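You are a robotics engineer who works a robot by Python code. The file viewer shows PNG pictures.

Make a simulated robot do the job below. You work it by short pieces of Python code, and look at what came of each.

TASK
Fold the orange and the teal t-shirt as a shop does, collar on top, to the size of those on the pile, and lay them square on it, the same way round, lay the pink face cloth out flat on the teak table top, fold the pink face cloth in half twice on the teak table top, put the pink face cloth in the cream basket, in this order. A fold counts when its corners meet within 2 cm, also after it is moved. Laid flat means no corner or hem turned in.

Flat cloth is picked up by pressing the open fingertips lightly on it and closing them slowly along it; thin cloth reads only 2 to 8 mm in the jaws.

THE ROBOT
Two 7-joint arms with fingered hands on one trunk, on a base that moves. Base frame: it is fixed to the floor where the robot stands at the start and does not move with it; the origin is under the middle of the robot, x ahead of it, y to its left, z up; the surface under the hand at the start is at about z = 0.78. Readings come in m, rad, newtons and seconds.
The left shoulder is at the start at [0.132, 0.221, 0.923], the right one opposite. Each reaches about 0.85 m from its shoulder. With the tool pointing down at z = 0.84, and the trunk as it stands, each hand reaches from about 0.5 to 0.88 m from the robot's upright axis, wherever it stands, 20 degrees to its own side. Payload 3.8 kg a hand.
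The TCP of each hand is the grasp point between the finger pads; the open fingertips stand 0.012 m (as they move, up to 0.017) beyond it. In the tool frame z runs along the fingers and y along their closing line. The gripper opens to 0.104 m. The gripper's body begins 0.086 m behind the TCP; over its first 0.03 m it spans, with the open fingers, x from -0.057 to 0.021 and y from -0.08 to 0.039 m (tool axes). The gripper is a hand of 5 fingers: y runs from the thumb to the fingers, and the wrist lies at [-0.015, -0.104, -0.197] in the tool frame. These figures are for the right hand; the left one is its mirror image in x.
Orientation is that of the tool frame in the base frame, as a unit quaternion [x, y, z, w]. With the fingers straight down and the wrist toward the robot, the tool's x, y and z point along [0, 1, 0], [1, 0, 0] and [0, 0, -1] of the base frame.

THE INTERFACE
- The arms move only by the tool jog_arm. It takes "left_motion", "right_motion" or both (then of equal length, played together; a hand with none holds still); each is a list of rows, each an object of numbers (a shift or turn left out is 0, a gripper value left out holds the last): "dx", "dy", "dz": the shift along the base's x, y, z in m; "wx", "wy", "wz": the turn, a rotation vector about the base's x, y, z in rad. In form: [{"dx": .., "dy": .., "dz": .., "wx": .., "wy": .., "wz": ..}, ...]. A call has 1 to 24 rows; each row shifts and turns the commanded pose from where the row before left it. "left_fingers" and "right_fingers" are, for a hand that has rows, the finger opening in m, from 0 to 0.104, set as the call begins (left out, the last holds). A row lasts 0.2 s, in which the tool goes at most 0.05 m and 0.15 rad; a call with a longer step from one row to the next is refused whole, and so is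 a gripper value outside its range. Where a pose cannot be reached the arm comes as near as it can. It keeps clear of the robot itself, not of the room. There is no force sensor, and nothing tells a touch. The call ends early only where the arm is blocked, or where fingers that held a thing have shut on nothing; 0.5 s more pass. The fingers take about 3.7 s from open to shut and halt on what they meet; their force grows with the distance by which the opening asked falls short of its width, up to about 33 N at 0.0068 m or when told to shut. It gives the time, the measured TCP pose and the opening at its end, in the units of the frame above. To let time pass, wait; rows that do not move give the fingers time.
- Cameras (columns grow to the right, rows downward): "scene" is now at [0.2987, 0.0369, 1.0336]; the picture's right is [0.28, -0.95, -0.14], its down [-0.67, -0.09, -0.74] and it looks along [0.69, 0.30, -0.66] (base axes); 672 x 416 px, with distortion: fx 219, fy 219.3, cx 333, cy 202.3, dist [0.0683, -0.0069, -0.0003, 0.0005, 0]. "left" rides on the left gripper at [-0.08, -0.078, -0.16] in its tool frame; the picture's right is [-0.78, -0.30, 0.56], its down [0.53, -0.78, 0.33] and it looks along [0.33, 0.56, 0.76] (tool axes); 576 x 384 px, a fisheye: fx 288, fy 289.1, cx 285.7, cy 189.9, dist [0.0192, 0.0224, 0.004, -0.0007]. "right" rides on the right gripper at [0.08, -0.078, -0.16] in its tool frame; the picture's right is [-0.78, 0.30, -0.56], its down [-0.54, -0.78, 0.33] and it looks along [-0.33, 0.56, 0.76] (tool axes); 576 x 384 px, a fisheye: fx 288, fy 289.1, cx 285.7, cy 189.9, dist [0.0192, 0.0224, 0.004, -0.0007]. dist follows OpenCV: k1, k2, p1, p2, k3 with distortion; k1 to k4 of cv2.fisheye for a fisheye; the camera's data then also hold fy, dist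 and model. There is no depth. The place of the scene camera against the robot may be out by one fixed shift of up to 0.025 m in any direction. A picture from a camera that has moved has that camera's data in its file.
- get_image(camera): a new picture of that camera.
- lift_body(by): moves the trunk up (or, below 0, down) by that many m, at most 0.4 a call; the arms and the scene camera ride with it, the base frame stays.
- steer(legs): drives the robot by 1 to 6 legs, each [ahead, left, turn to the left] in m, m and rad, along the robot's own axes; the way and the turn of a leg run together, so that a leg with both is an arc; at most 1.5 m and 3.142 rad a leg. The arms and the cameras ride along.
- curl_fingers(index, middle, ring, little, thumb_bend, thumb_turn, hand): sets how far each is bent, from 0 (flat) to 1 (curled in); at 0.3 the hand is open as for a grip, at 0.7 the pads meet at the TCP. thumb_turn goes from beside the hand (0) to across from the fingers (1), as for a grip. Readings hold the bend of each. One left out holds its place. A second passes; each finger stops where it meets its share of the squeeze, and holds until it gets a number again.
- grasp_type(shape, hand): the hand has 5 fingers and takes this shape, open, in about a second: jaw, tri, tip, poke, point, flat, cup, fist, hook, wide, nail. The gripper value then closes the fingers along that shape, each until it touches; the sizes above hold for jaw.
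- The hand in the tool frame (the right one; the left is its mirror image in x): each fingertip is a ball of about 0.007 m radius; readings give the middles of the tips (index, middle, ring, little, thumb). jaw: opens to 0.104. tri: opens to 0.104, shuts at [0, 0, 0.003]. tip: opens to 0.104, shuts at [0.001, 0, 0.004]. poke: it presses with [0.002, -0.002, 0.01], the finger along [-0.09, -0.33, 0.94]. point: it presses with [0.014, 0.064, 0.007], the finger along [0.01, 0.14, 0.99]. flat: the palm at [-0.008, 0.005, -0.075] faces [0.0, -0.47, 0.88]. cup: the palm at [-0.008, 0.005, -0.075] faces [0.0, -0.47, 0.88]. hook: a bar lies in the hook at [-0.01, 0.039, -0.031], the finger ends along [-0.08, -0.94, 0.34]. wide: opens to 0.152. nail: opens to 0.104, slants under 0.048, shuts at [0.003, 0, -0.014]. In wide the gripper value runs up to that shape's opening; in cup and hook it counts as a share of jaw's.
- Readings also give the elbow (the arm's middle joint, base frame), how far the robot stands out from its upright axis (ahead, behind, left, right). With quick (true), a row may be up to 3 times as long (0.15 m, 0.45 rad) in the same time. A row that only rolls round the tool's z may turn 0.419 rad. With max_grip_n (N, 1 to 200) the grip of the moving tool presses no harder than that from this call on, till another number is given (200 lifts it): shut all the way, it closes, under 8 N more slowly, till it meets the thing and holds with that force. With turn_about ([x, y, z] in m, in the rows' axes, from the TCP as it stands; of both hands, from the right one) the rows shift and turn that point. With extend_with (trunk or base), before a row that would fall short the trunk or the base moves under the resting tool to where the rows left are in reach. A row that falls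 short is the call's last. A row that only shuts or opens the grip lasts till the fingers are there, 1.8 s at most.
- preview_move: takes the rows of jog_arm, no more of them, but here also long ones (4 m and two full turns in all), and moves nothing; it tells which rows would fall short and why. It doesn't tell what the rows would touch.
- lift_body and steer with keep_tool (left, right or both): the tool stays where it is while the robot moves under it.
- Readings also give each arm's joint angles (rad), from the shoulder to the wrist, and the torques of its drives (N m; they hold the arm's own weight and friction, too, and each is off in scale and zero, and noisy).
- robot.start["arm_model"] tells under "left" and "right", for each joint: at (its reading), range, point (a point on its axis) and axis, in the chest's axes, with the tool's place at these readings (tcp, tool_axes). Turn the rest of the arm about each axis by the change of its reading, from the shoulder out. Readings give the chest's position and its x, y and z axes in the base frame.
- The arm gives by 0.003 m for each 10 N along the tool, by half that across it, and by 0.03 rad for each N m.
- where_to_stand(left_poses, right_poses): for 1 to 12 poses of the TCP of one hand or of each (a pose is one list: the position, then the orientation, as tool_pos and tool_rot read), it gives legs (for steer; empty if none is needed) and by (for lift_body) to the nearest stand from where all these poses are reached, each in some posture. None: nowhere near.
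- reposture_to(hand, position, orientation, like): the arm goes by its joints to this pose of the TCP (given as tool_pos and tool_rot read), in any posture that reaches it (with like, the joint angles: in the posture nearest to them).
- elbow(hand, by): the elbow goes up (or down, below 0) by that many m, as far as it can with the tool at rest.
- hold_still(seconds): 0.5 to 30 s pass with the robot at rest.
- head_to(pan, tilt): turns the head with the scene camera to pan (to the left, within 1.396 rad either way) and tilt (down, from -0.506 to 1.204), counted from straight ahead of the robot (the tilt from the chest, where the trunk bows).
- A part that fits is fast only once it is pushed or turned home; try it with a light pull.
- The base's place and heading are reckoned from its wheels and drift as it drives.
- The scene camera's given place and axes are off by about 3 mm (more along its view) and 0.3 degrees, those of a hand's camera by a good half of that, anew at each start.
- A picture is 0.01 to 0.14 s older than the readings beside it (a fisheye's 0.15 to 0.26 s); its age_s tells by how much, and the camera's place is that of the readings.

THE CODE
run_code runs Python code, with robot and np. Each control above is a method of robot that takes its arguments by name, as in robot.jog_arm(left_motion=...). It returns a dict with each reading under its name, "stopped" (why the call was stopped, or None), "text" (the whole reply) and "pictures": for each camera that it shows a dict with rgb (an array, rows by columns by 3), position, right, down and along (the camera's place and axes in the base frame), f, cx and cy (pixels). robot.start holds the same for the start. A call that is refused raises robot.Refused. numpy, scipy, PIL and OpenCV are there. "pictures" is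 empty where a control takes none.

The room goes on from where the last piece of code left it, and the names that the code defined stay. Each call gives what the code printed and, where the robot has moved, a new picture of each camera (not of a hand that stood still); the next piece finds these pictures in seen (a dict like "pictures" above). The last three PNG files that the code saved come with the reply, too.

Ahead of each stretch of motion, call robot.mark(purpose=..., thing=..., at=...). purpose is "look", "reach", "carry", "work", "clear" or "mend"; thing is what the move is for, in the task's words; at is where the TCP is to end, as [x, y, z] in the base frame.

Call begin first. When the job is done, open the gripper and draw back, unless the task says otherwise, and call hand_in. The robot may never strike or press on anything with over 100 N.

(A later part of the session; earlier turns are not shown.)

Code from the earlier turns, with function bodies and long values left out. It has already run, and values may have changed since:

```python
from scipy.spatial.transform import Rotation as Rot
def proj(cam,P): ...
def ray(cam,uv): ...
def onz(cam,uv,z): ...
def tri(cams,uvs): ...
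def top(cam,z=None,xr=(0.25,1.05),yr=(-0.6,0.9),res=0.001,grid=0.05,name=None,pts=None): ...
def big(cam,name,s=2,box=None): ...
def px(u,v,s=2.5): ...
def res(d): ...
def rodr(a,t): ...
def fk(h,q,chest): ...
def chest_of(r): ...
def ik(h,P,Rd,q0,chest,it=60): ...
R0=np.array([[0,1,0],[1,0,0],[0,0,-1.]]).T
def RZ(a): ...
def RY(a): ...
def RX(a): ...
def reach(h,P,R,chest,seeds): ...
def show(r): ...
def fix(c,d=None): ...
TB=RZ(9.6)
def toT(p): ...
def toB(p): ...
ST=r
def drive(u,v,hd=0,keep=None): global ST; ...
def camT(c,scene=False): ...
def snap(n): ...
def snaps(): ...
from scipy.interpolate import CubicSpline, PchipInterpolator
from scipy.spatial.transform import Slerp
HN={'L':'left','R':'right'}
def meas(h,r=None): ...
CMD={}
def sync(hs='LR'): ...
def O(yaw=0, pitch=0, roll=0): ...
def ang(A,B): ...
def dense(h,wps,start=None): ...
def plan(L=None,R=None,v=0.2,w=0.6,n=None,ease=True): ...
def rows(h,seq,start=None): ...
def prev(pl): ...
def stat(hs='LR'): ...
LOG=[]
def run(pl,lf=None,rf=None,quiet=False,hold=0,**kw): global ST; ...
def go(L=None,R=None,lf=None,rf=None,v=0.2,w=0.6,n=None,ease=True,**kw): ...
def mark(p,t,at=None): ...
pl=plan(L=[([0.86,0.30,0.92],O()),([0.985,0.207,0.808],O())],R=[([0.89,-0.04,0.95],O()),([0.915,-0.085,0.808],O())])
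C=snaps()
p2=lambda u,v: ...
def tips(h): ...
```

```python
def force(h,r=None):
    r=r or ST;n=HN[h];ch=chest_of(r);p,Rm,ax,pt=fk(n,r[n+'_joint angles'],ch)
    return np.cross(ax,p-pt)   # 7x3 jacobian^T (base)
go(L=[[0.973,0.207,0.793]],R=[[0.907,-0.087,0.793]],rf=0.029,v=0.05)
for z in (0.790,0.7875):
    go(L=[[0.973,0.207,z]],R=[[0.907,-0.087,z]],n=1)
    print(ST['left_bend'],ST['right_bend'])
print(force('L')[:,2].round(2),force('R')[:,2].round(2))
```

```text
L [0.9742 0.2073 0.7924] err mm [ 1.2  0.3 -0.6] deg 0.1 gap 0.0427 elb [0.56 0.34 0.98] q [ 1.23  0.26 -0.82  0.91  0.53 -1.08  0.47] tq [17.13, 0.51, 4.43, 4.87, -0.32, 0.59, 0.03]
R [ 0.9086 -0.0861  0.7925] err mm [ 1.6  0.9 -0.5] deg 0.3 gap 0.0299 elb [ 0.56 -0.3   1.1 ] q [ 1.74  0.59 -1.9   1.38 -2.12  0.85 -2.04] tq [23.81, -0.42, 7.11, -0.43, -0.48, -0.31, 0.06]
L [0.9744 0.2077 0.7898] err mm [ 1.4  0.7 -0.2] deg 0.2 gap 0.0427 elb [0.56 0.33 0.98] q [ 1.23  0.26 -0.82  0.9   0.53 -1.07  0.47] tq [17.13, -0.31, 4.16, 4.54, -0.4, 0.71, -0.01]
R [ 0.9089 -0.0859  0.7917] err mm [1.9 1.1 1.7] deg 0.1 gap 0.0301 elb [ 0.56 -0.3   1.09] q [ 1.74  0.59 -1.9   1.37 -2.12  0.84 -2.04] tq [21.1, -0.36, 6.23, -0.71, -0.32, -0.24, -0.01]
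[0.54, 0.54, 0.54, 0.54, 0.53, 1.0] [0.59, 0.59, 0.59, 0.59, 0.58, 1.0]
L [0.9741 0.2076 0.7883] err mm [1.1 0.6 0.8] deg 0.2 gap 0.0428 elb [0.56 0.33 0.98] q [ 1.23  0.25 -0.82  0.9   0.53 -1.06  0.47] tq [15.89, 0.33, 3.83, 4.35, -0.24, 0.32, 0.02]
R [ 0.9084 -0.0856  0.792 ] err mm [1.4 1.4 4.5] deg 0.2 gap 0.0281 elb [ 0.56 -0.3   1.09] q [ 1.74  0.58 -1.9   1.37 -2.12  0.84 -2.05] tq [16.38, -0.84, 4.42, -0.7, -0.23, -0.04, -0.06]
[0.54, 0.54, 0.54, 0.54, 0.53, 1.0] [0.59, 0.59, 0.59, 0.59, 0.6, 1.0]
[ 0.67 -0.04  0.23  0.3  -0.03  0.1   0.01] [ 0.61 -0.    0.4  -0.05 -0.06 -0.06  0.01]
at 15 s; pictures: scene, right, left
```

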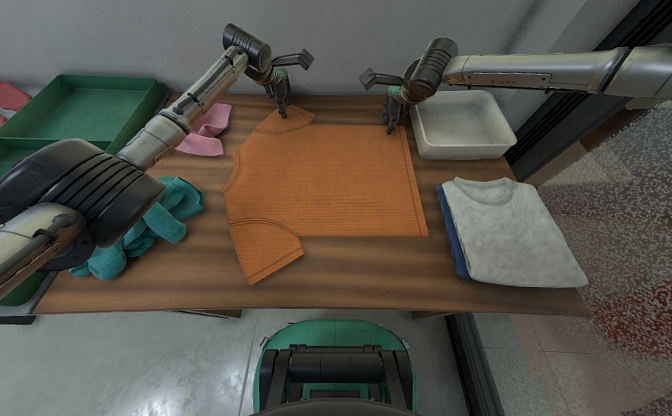

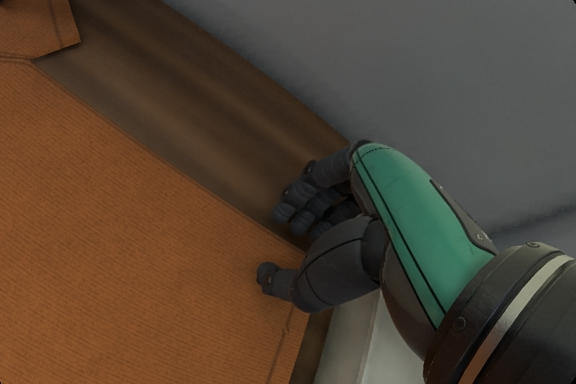

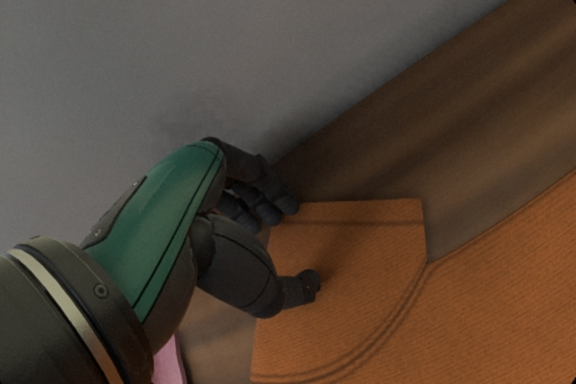

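```python
mark('work','orange t-shirt',[0.70,0.207,0.80])
def lin(h,deltas):
    p,Rm=CMD[h];o=[]
    for d in deltas: p=p+np.array(d,float);o.append((p,Rm))
    return o
pl={'L':lin('L',[[-0.0025,0,-0.0015]]+[[-0.0025,0,0]]*5+[[0,0,0]]*4),'R':lin('R',[[-0.0025,0,0.0015]]+[[-0.0025,0,0]]*3+[[0,0,0]]*6)}
run(pl,lf=0,rf=0)
print(ST['left_fingertips'],ST['right_fingertips'],ST['left_bend'],ST['right_bend'])
C=snaps()
big(C['left'],'a.png',4,(170,110,450,330));big(C['right'],'b.png',4,(150,110,430,330))
```

```text
L [0.9589 0.2066 0.7887] err mm [ 0.9 -0.4  2.7] deg 0.3 gap 0.0 elb [0.55 0.35 0.97] q [ 1.18  0.3  -0.82  1.02  0.52 -1.11  0.51] tq [13.4, 1.07, 3.42, 2.88, -0.31, 0.13, -0.06]
R [ 0.8985 -0.0855  0.7923] err mm [1.5 1.5 3.3] deg 0.3 gap 0.0 elb [ 0.56 -0.31  1.1 ] q [ 1.74  0.61 -1.9   1.42 -2.15  0.86 -2.01] tq [19.09, 0.54, 4.96, -0.55, -0.39, 0.22, 0.0]
[[-0.006, 0.0024, 0.004], [0.0102, 0.0018, 0.0037], [0.0269, 0.0002, 0.0012], [0.0419, 0.0015, -0.0122], [0.0012, -0.0077, 0.0029]] [[0.0059, 0.0043, 0.0054], [-0.0127, 0.0045, 0.0049], [-0.0269, 0.0004, 0.0004], [-0.0417, 0.0006, -0.0119], [-0.0012, -0.0006, 0.0027]] [0.7, 0.71, 0.72, 0.72, 0.7, 1.0] [0.7, 0.7, 0.72, 0.72, 0.7, 1.0]
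at 17 s; pictures: scene, right, left, a.png, b.png
```

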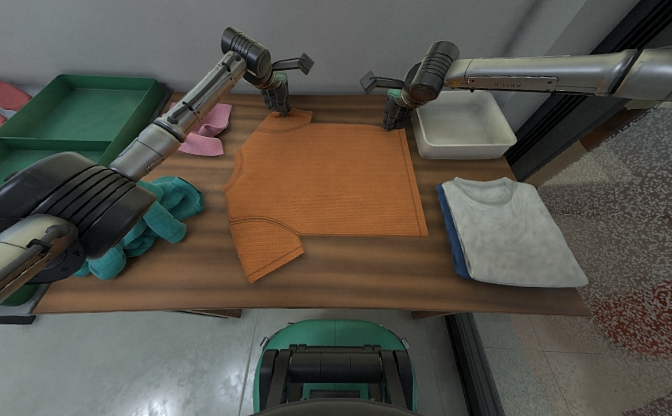

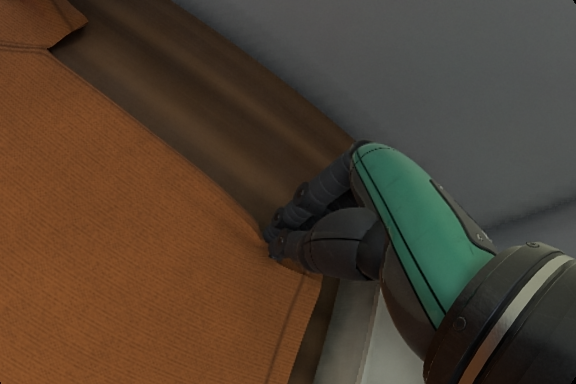

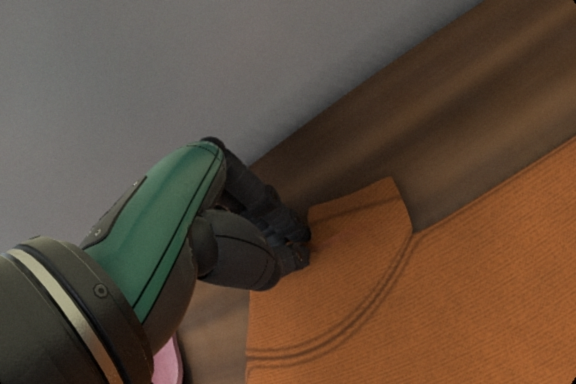

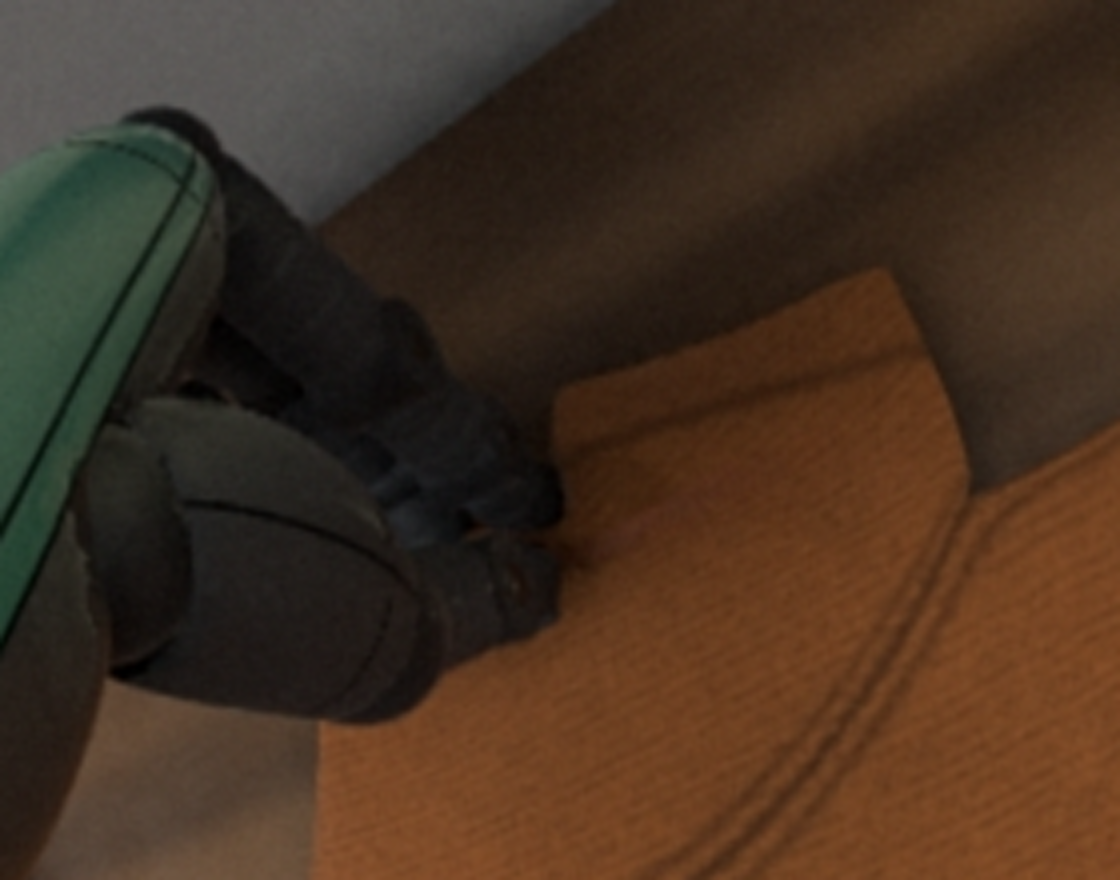

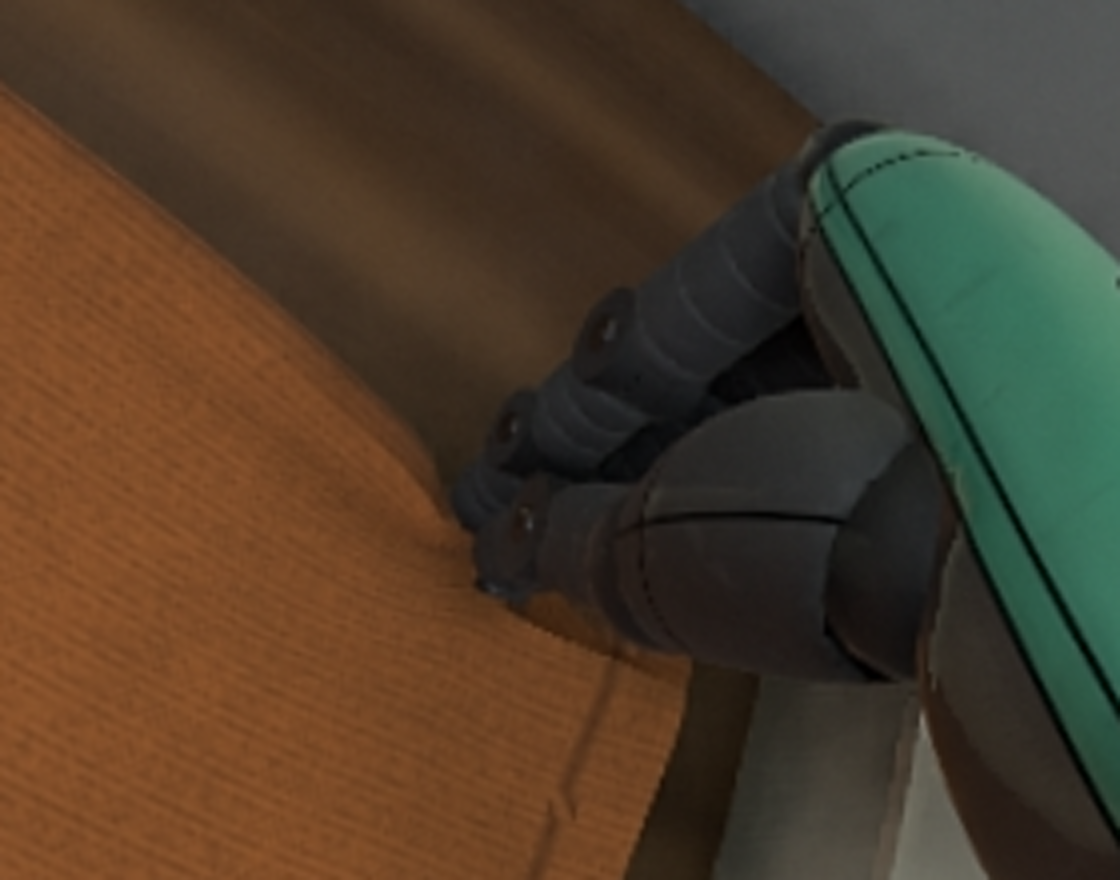

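```python
go(L=[[0.950,0.207,0.825]],R=[[0.890,-0.087,0.815]],v=0.06)
print(ST['left_fingertips'],ST['right_fingertips'])
C=snaps()
big(C['left'],'a.png',4,(170,110,450,330));big(C['right'],'b.png',4,(150,110,430,330));big(C['scene'],'c.png',4,(200,60,460,300))
```

```text
L [0.9514 0.2077 0.8246] err mm [ 1.4  0.7 -0.4] deg 0.1 gap 0.0 elb [0.55 0.36 0.97] q [ 1.19  0.34 -0.8   1.14  0.53 -1.21  0.52] tq [17.21, 0.26, 5.29, 4.21, -0.33, 0.6, -0.04]
R [ 0.8913 -0.0858  0.8141] err mm [ 1.3  1.2 -0.9] deg 0.1 gap 0.0 elb [ 0.55 -0.31  1.11] q [ 1.79  0.65 -1.89  1.49 -2.13  0.91 -2.01] tq [23.6, 0.28, 7.81, -0.41, -0.49, -0.29, 0.0]
[[-0.006, 0.0024, 0.004], [0.0102, 0.0018, 0.0037], [0.0269, 0.0002, 0.0012], [0.0419, 0.0015, -0.0122], [0.0011, -0.007, 0.0031]] [[0.0054, 0.0034, 0.0038], [-0.0113, 0.0023, 0.0054], [-0.0269, 0.0004, 0.0004], [-0.0417, 0.0006, -0.0119], [-0.0022, 0.0106, -0.001]]
at 19 s; pictures: scene, right, left, a.png, b.png, c.png
```

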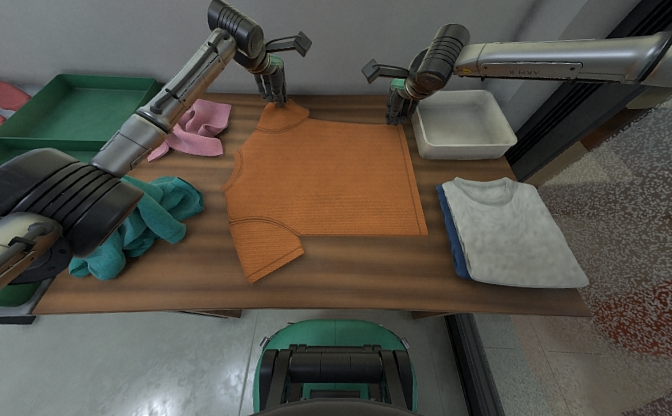

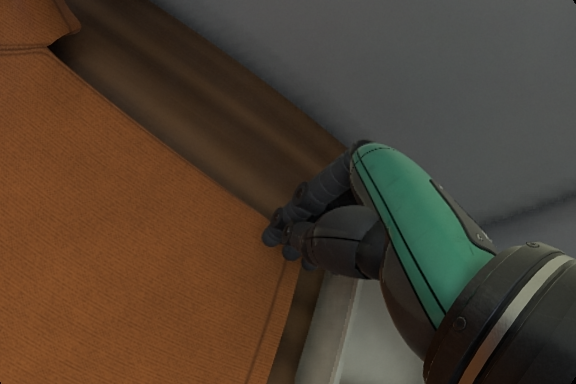

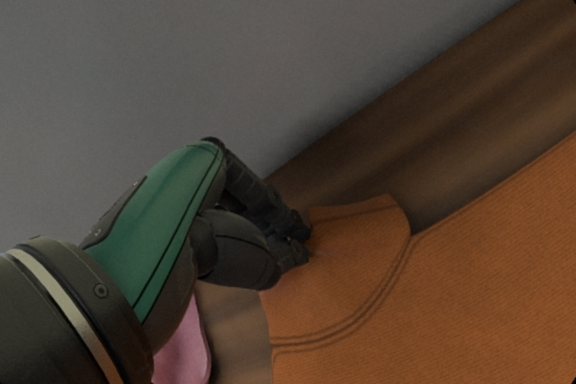

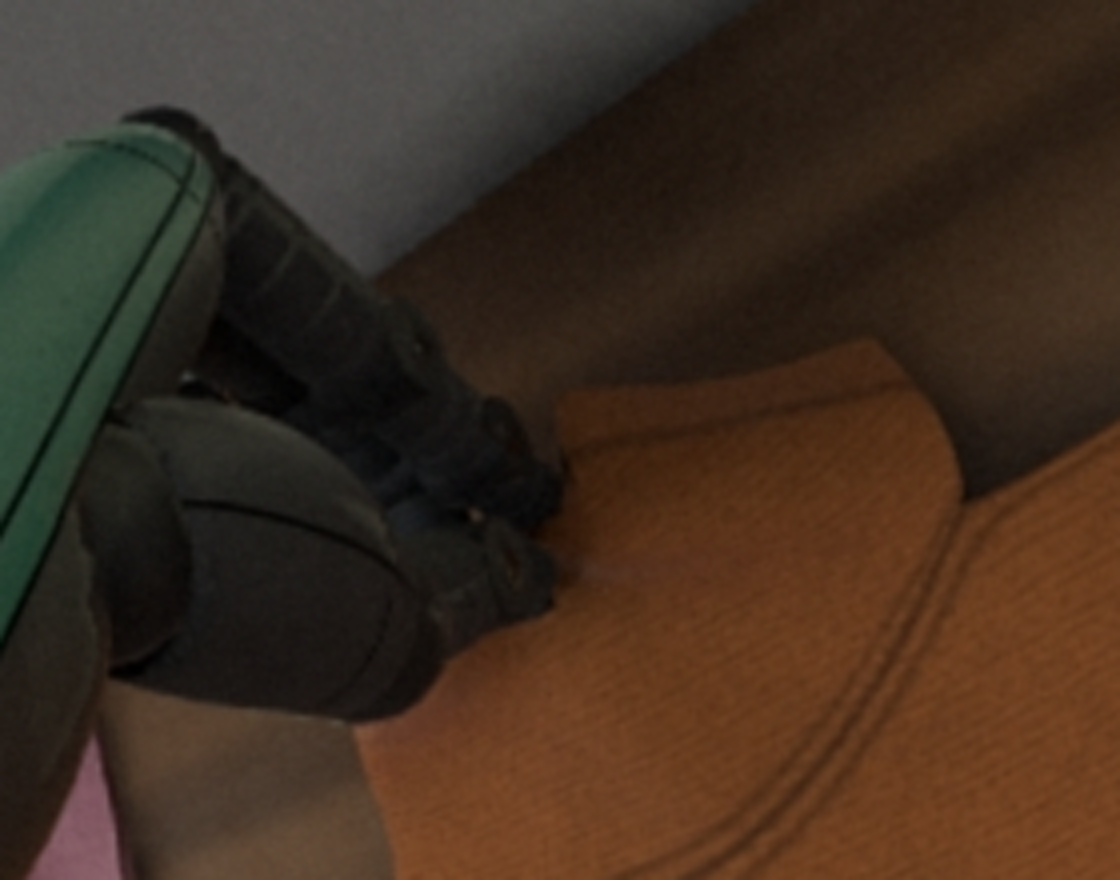

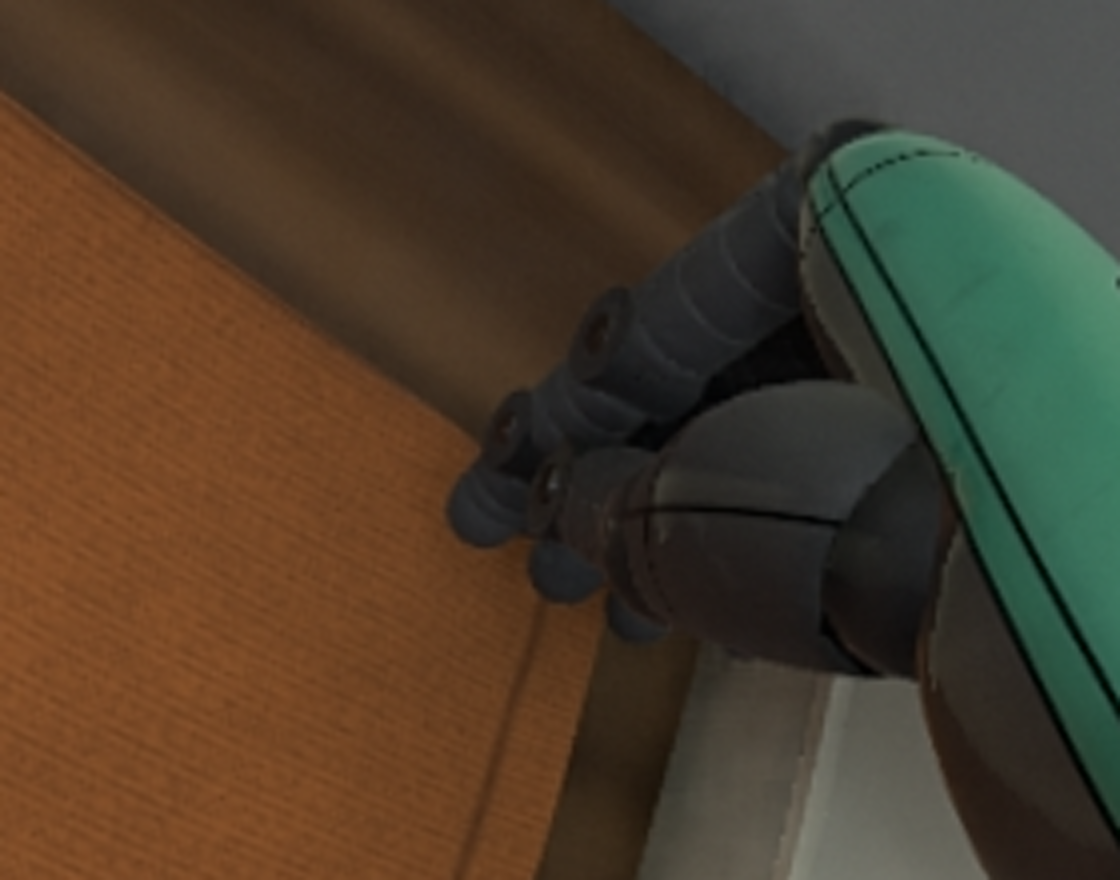

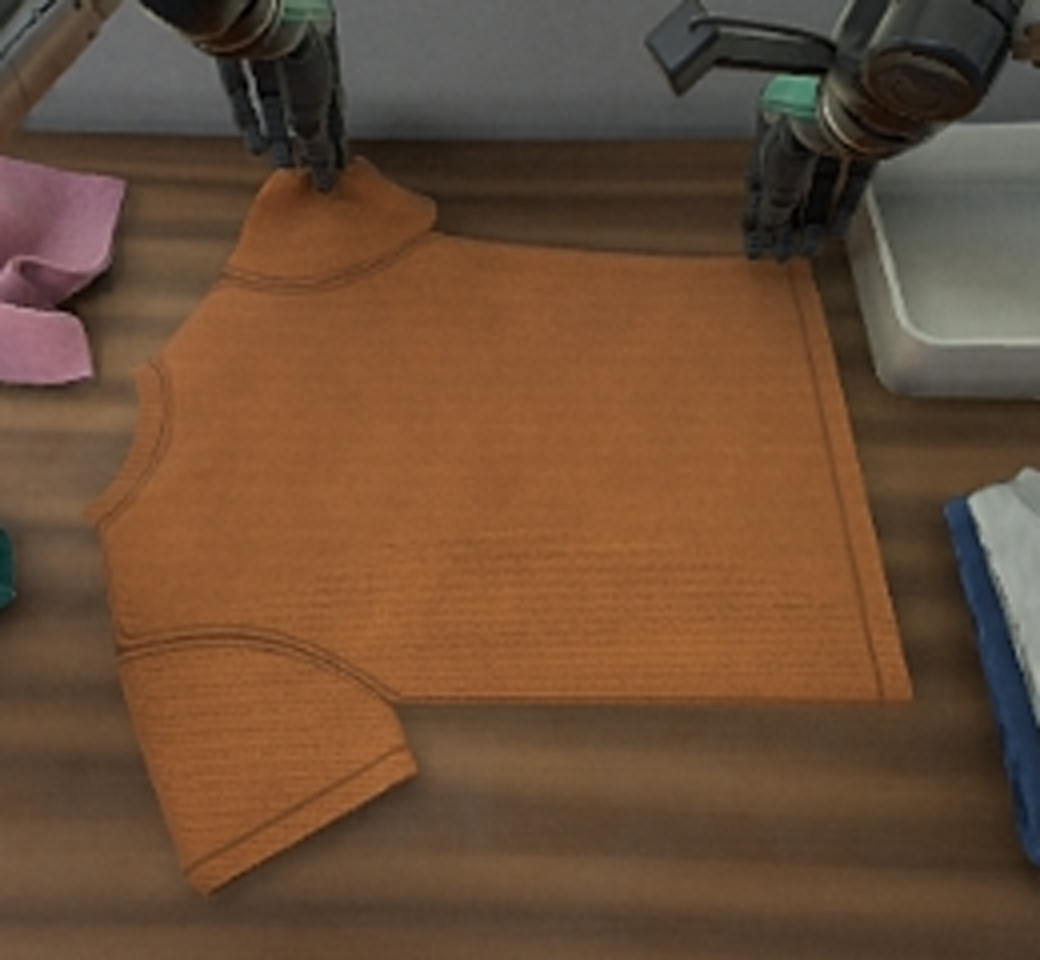

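```python
print(onz(C['right'],[(150+300/4,110+305/4),(150+470/4,110+440/4),(150+560/4,110+780/4)],0.781).round(4))
mark('mend','orange t-shirt',[0.896,-0.087,0.79])
go(R=[[0.894,-0.087,0.808],[0.894,-0.087,0.800]],rf=0.034,n=7)
print(ST['right_fingertips'])
go(R=[[0.894,-0.087,0.7895]],n=2)
print(ST['right_fingertips'])
c=snap('right');big(c,'b.png',4,(150,110,430,330))
```

```text
[[ 0.9247 -0.0416  0.781 ]
 [ 0.9197 -0.0852  0.781 ]
 [ 0.8646 -0.1296  0.781 ]]
R [ 0.8948 -0.0863  0.7995] err mm [ 0.8  0.7 -0.5] deg 0.1 gap 0.0346 elb [ 0.56 -0.31  1.1 ] q [ 1.76  0.63 -1.89  1.46 -2.14  0.88 -2.01] tq [23.2, 0.05, 7.54, -0.54, -0.55, -0.41, 0.04]
[[0.0052, 0.0239, 0.0037], [-0.0118, 0.0232, 0.0041], [-0.0285, 0.0248, 0.0007], [-0.043, 0.0256, -0.013], [-0.0002, -0.025, 0.0035]]
R [ 0.8951 -0.0861  0.7918] err mm [1.1 0.9 2.3] deg 0.1 gap 0.0349 elb [ 0.56 -0.31  1.09] q [ 1.74  0.62 -1.9   1.44 -2.15  0.87 -2.  ] tq [20.0, -0.08, 6.23, -0.12, -0.36, -0.33, 0.1]
[[0.0052, 0.0239, 0.0037], [-0.0118, 0.0232, 0.0041], [-0.0285, 0.0248, 0.0007], [-0.043, 0.0256, -0.013], [-0.0002, -0.025, 0.0035]]
at 22 s; pictures: scene, right, b.png
```

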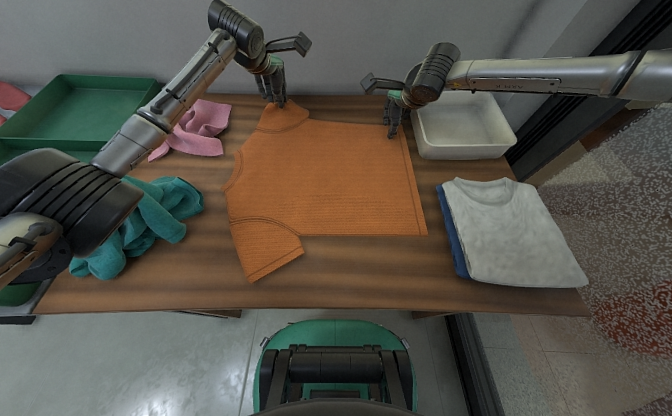

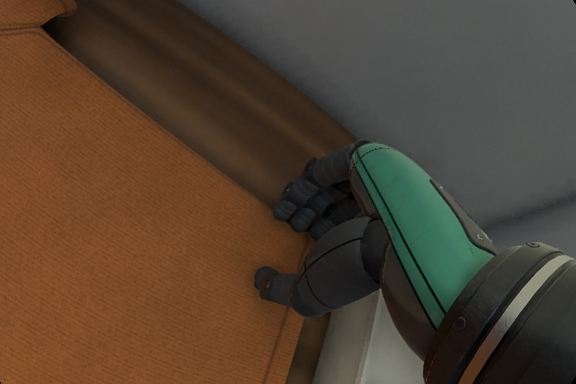

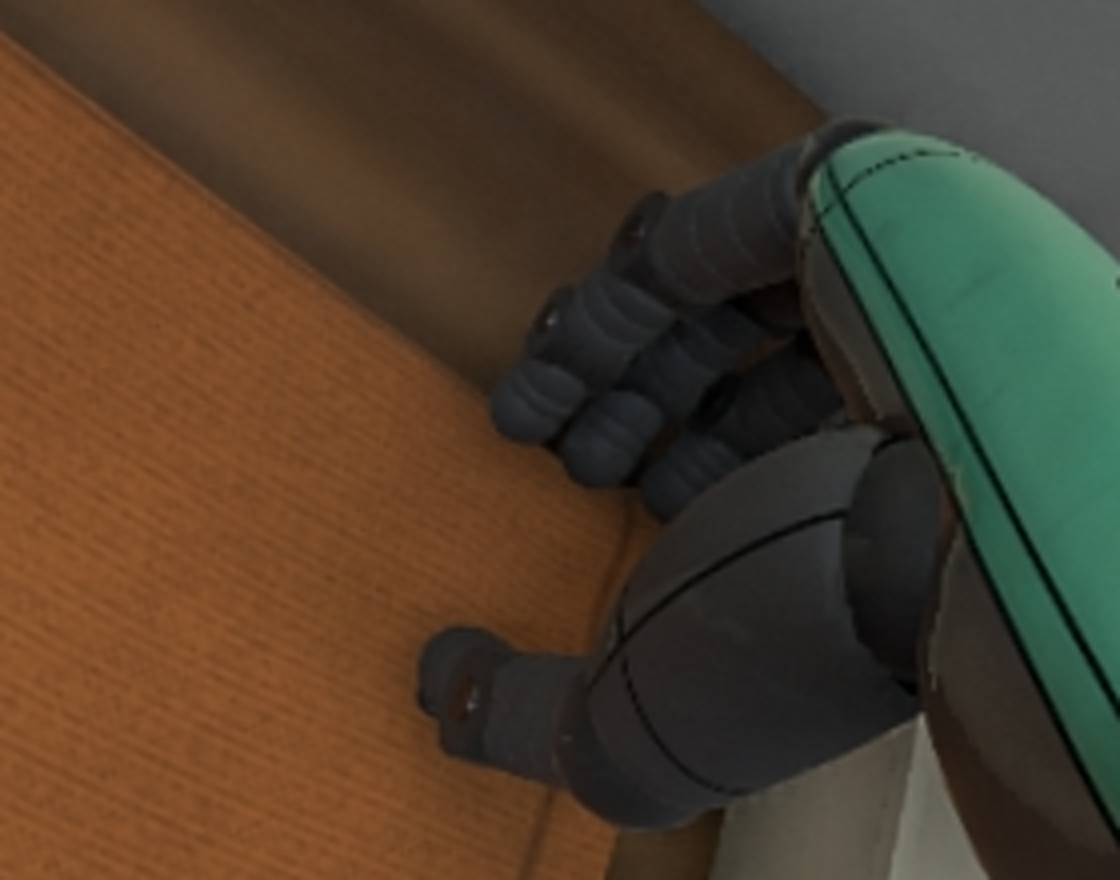

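```python
pl={'R':lin('R',[[-0.001,0,0]]*8+[[0,0,0]]*4)}
run(pl,rf=0,max_grip_n=7)
print(ST['t'],ST['right_fingertips'],ST['right_bend'])
c=snap('right');big(c,'b.png',4,(150,110,430,330))
```

```text
R [ 0.8875 -0.0859  0.7929] err mm [1.5 1.1 3.4] deg 0.1 gap 0.0 elb [ 0.55 -0.31  1.1 ] q [ 1.75  0.65 -1.9   1.49 -2.18  0.88 -1.98] tq [17.75, 0.01, 5.04, 0.03, -0.14, 0.15, -0.06]
24.6 [[0.0066, 0.0031, 0.0042], [-0.0104, 0.0029, 0.0046], [-0.028, -0.0003, -0.0001], [-0.043, 0.0014, -0.0123], [-0.0004, -0.0109, 0.004]] [0.69, 0.71, 0.72, 0.72, 0.7, 1.0]
at 25 s; pictures: scene, right, b.png
```

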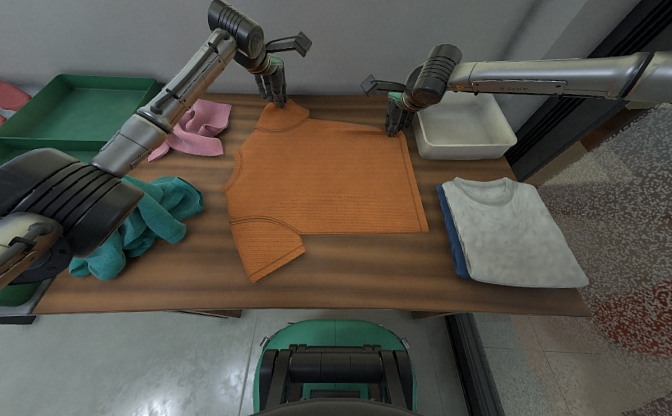

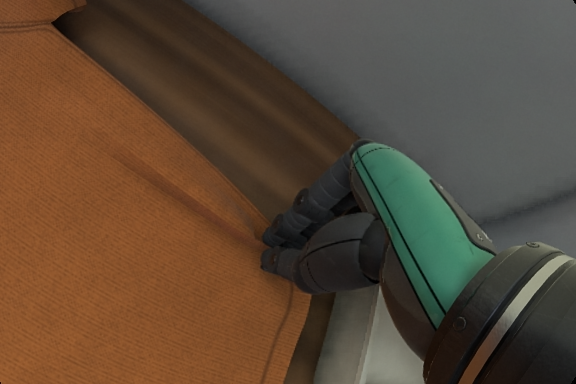

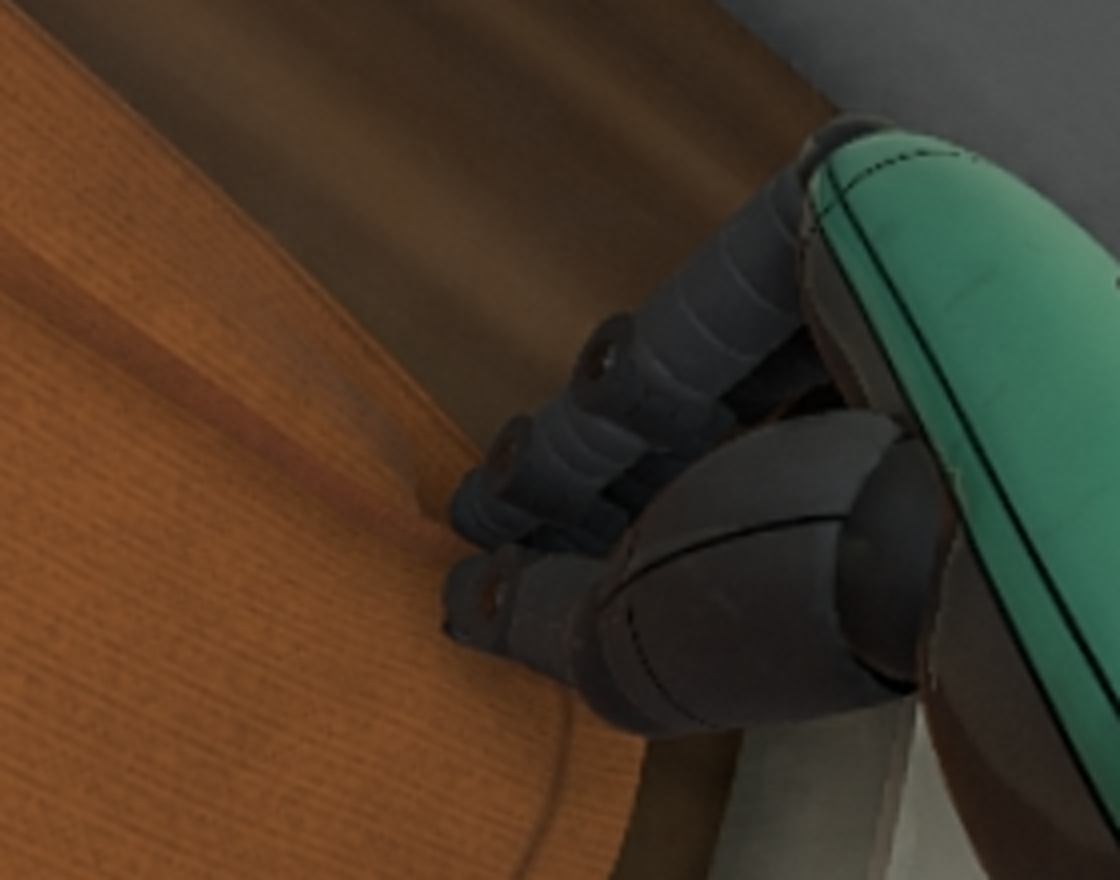

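```python
mark('work','orange t-shirt',[0.75,0.207,0.80])
pl=plan(L=[([0.925,0.207,0.858],O(0,5)),([0.885,0.207,0.882],O(0,10)),([0.845,0.207,0.888],O(0,15))],
        R=[([0.881,-0.087,0.808],O(0,5)),([0.866,-0.087,0.821],O(0,10)),([0.850,-0.087,0.826],O(0,15))],v=0.1)
run(pl)
print(ST['left_fingertips'],ST['right_fingertips'])
C=snaps()
big(C['scene'],'c.png',4,(200,60,460,300))
```

```text
L [0.8468 0.2072 0.8868] err mm [ 1.8  0.2 -1.2] deg 0.1 gap 0.0 elb [0.48 0.45 0.94] q [ 0.92  0.67 -0.75  1.94  0.35 -1.34  0.83] tq [12.88, 1.73, 6.23, 3.34, -0.65, 0.5, -0.04]
R [ 0.8502 -0.0861  0.8266] err mm [0.2 0.9 0.6] deg 0.3 gap 0.0 elb [ 0.52 -0.36  1.1 ] q [ 1.74  0.83 -1.9   1.87 -2.66  0.98 -1.62] tq [19.92, -0.23, 8.04, -0.04, -0.76, -0.12, 0.0]
[[-0.006, 0.0024, 0.004], [0.0107, 0.0017, 0.0041], [0.0269, 0.0002, 0.0012], [0.0419, 0.0015, -0.0122], [0.0011, -0.007, 0.0031]] [[0.0066, 0.0031, 0.0042], [-0.0104, 0.0029, 0.0046], [-0.028, -0.0003, -0.0001], [-0.043, 0.0014, -0.0123], [-0.0006, -0.0117, 0.005]]
at 27 s; pictures: scene, right, left, c.png
```

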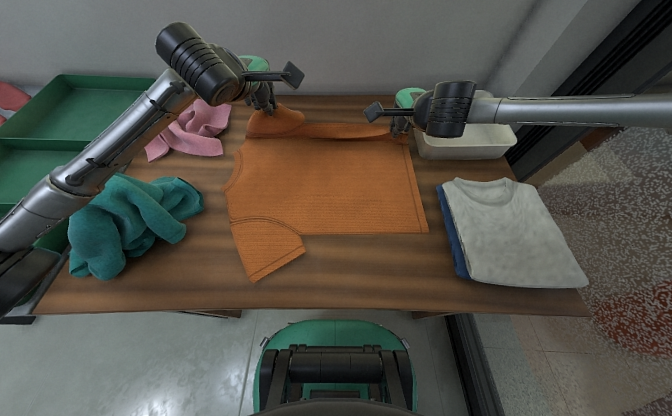

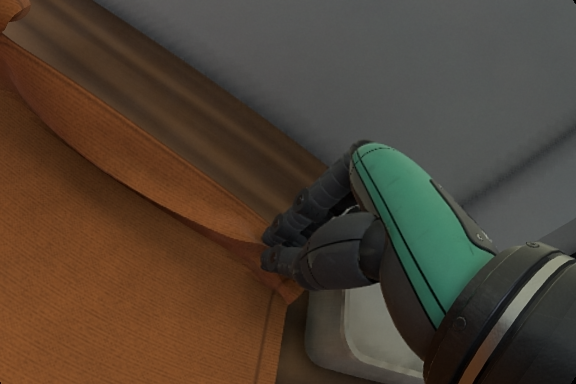

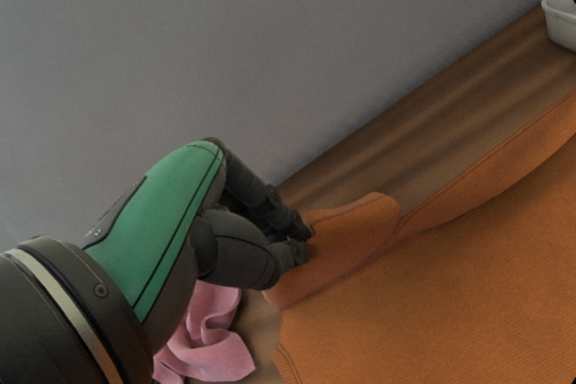

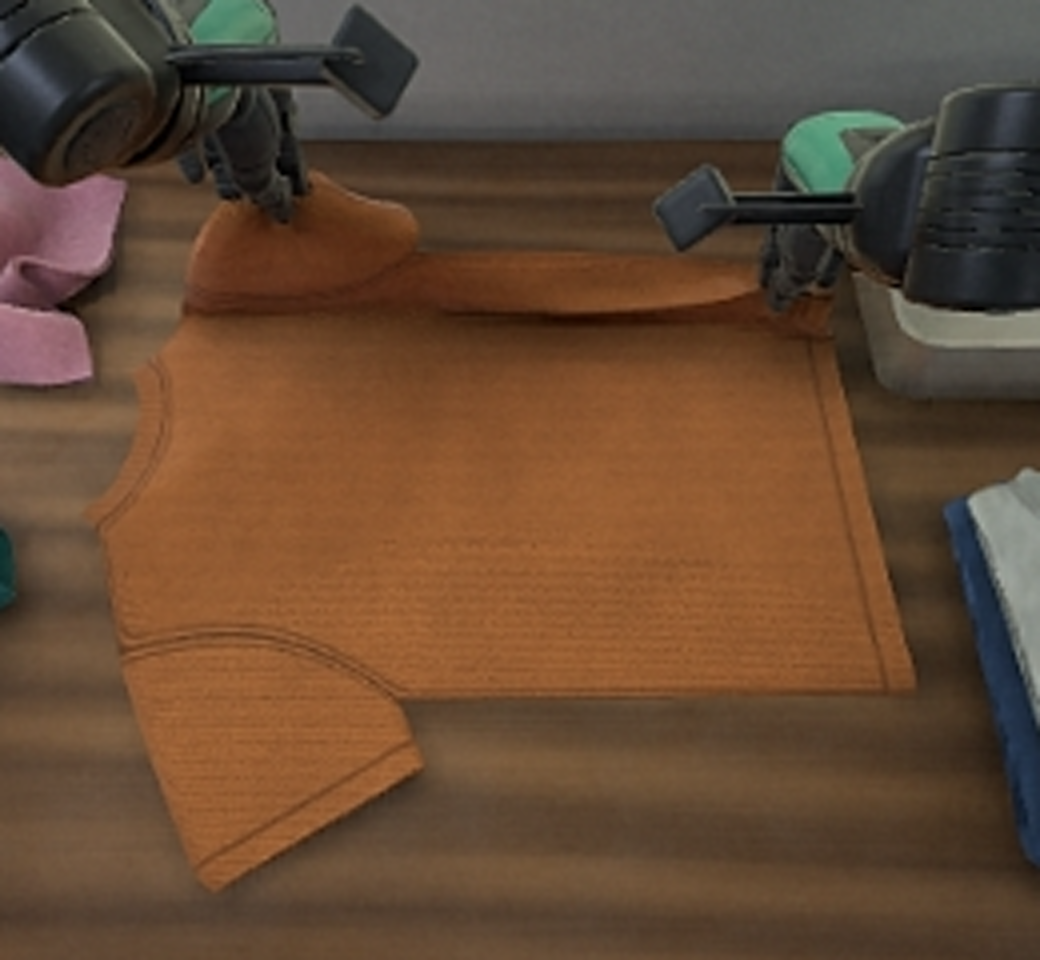

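```python
top(C['scene'],z=0.778,xr=(0.45,1.05),yr=(-0.2,0.4),res=0.0006,name='a.png')
big(C['left'],'b.png',3,(200,60,576,384));big(C['right'],'c.png',3,(0,0,380,384))
```

```text
at 27 s; pictures: a.png, b.png, c.png
```

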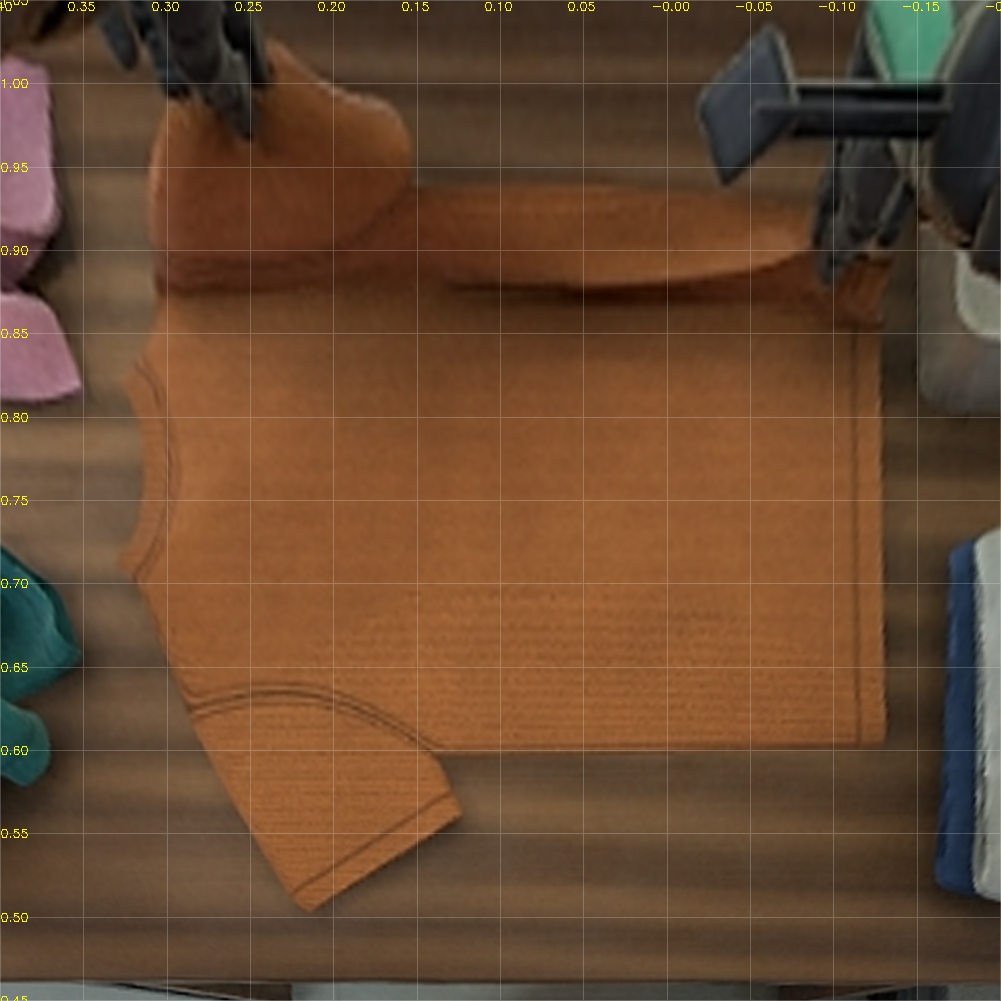

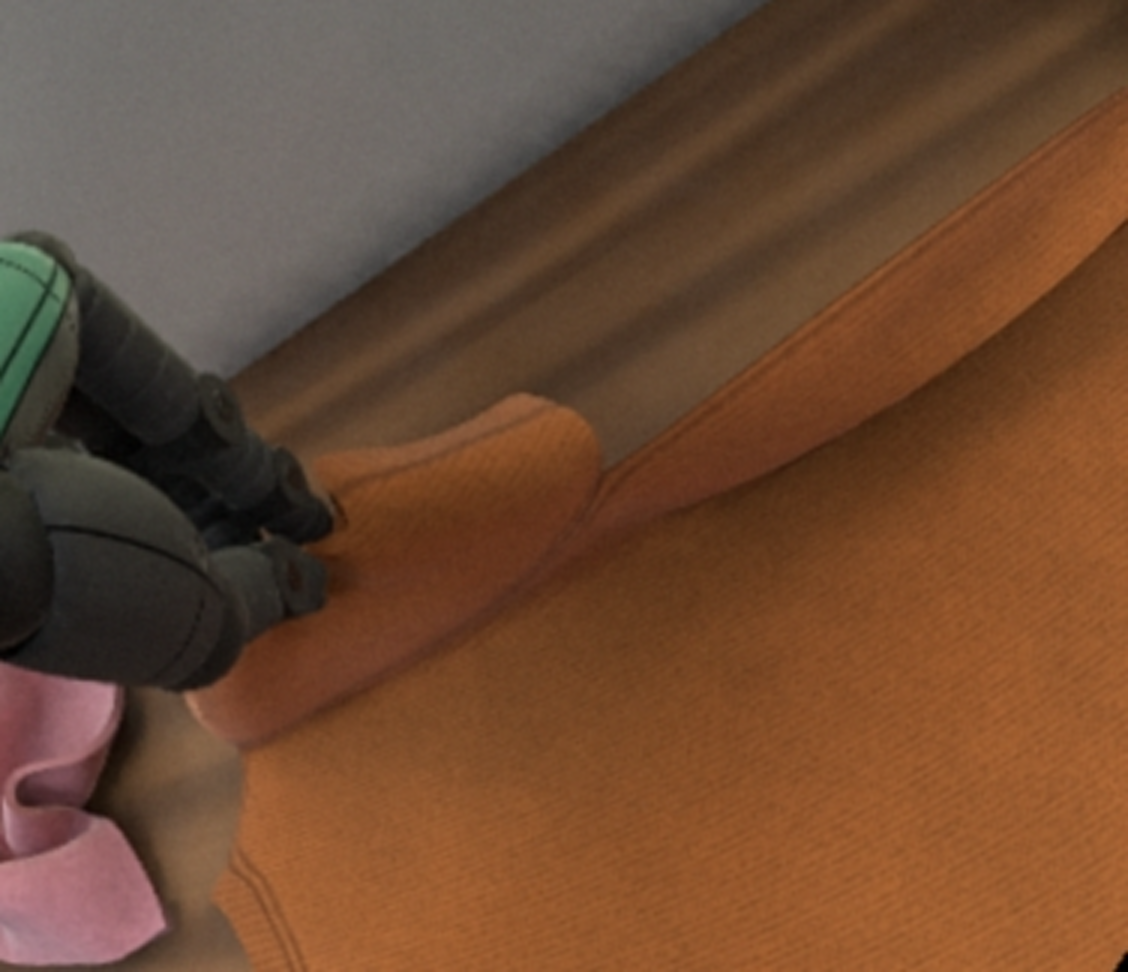

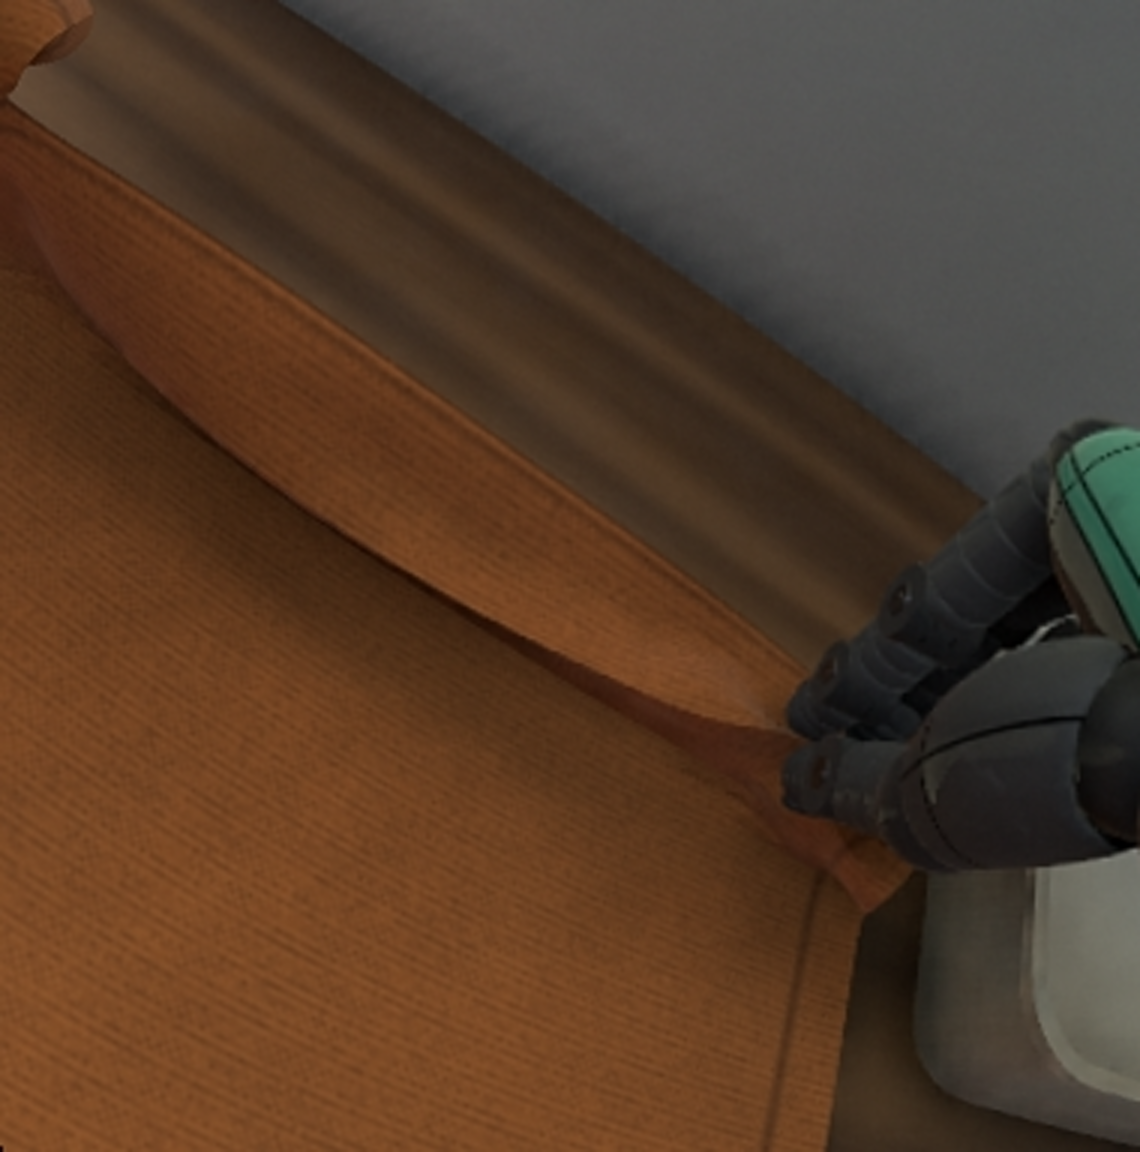

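```python
pl=plan(L=[([0.80,0.209,0.890],O(0,20)),([0.755,0.209,0.855],O(0,26)),([0.733,0.209,0.812],O(0,30))],
        R=[([0.835,-0.089,0.828],O(0,20)),([0.820,-0.089,0.820],O(0,26)),([0.812,-0.089,0.808],O(0,30))],v=0.1)
prev(pl);run(pl)
C=snaps()
top(C['scene'],z=0.778,xr=(0.45,1.05),yr=(-0.2,0.4),res=0.0006,name='a.png')
big(C['left'],'b.png',3,(200,60,576,384));big(C['right'],'c.png',3,(0,0,380,384))
```

```text
right hand would fall short: row 5, 6, 7, 8 (row 5: joint 3, 5 at its end (1 is at the shoulder); short by 0.004 m and 0.035 rad; another posture of the arm reaches the last pose; with extend_with the robot looks for a place from which the rows are in reach)
left fingertips at the last pose, as now bent (base frame): [[0.694, 0.324, 0.81], [0.691, 0.34, 0.809], [0.685, 0.355, 0.811], [0.677, 0.369, 0.822], [0.684, 0.329, 0.805]]
right fingertips at the last pose, as now bent (base frame): [[0.819, 0.055, 0.806], [0.823, 0.039, 0.805], [0.821, 0.021, 0.808], [0.819, 0.005, 0.819], [0.809, 0.047, 0.798]]
L [0.7676 0.2086 0.868 ] err mm [34.6 -0.4 56. ] deg 6.0 gap 0.0 elb [0.41 0.49 0.93] q [ 0.64  0.86 -0.76  2.28  0.06 -1.27  1.06] tq [8.58, 4.02, 5.54, 3.67, -0.97, 0.47, 0.03]
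R [ 0.8274 -0.0881  0.8264] err mm [15.4  0.9 18.4] deg 8.0 gap 0.0 elb [ 0.54 -0.31  1.2 ] q [ 2.22  0.58 -2.56  2.01 -2.86  0.93 -0.94] tq [18.5, -1.09, 5.9, -1.4, -0.62, 1.09, -0.02]
at 29 s; pictures: scene, right, left, a.png, b.png, c.png
```

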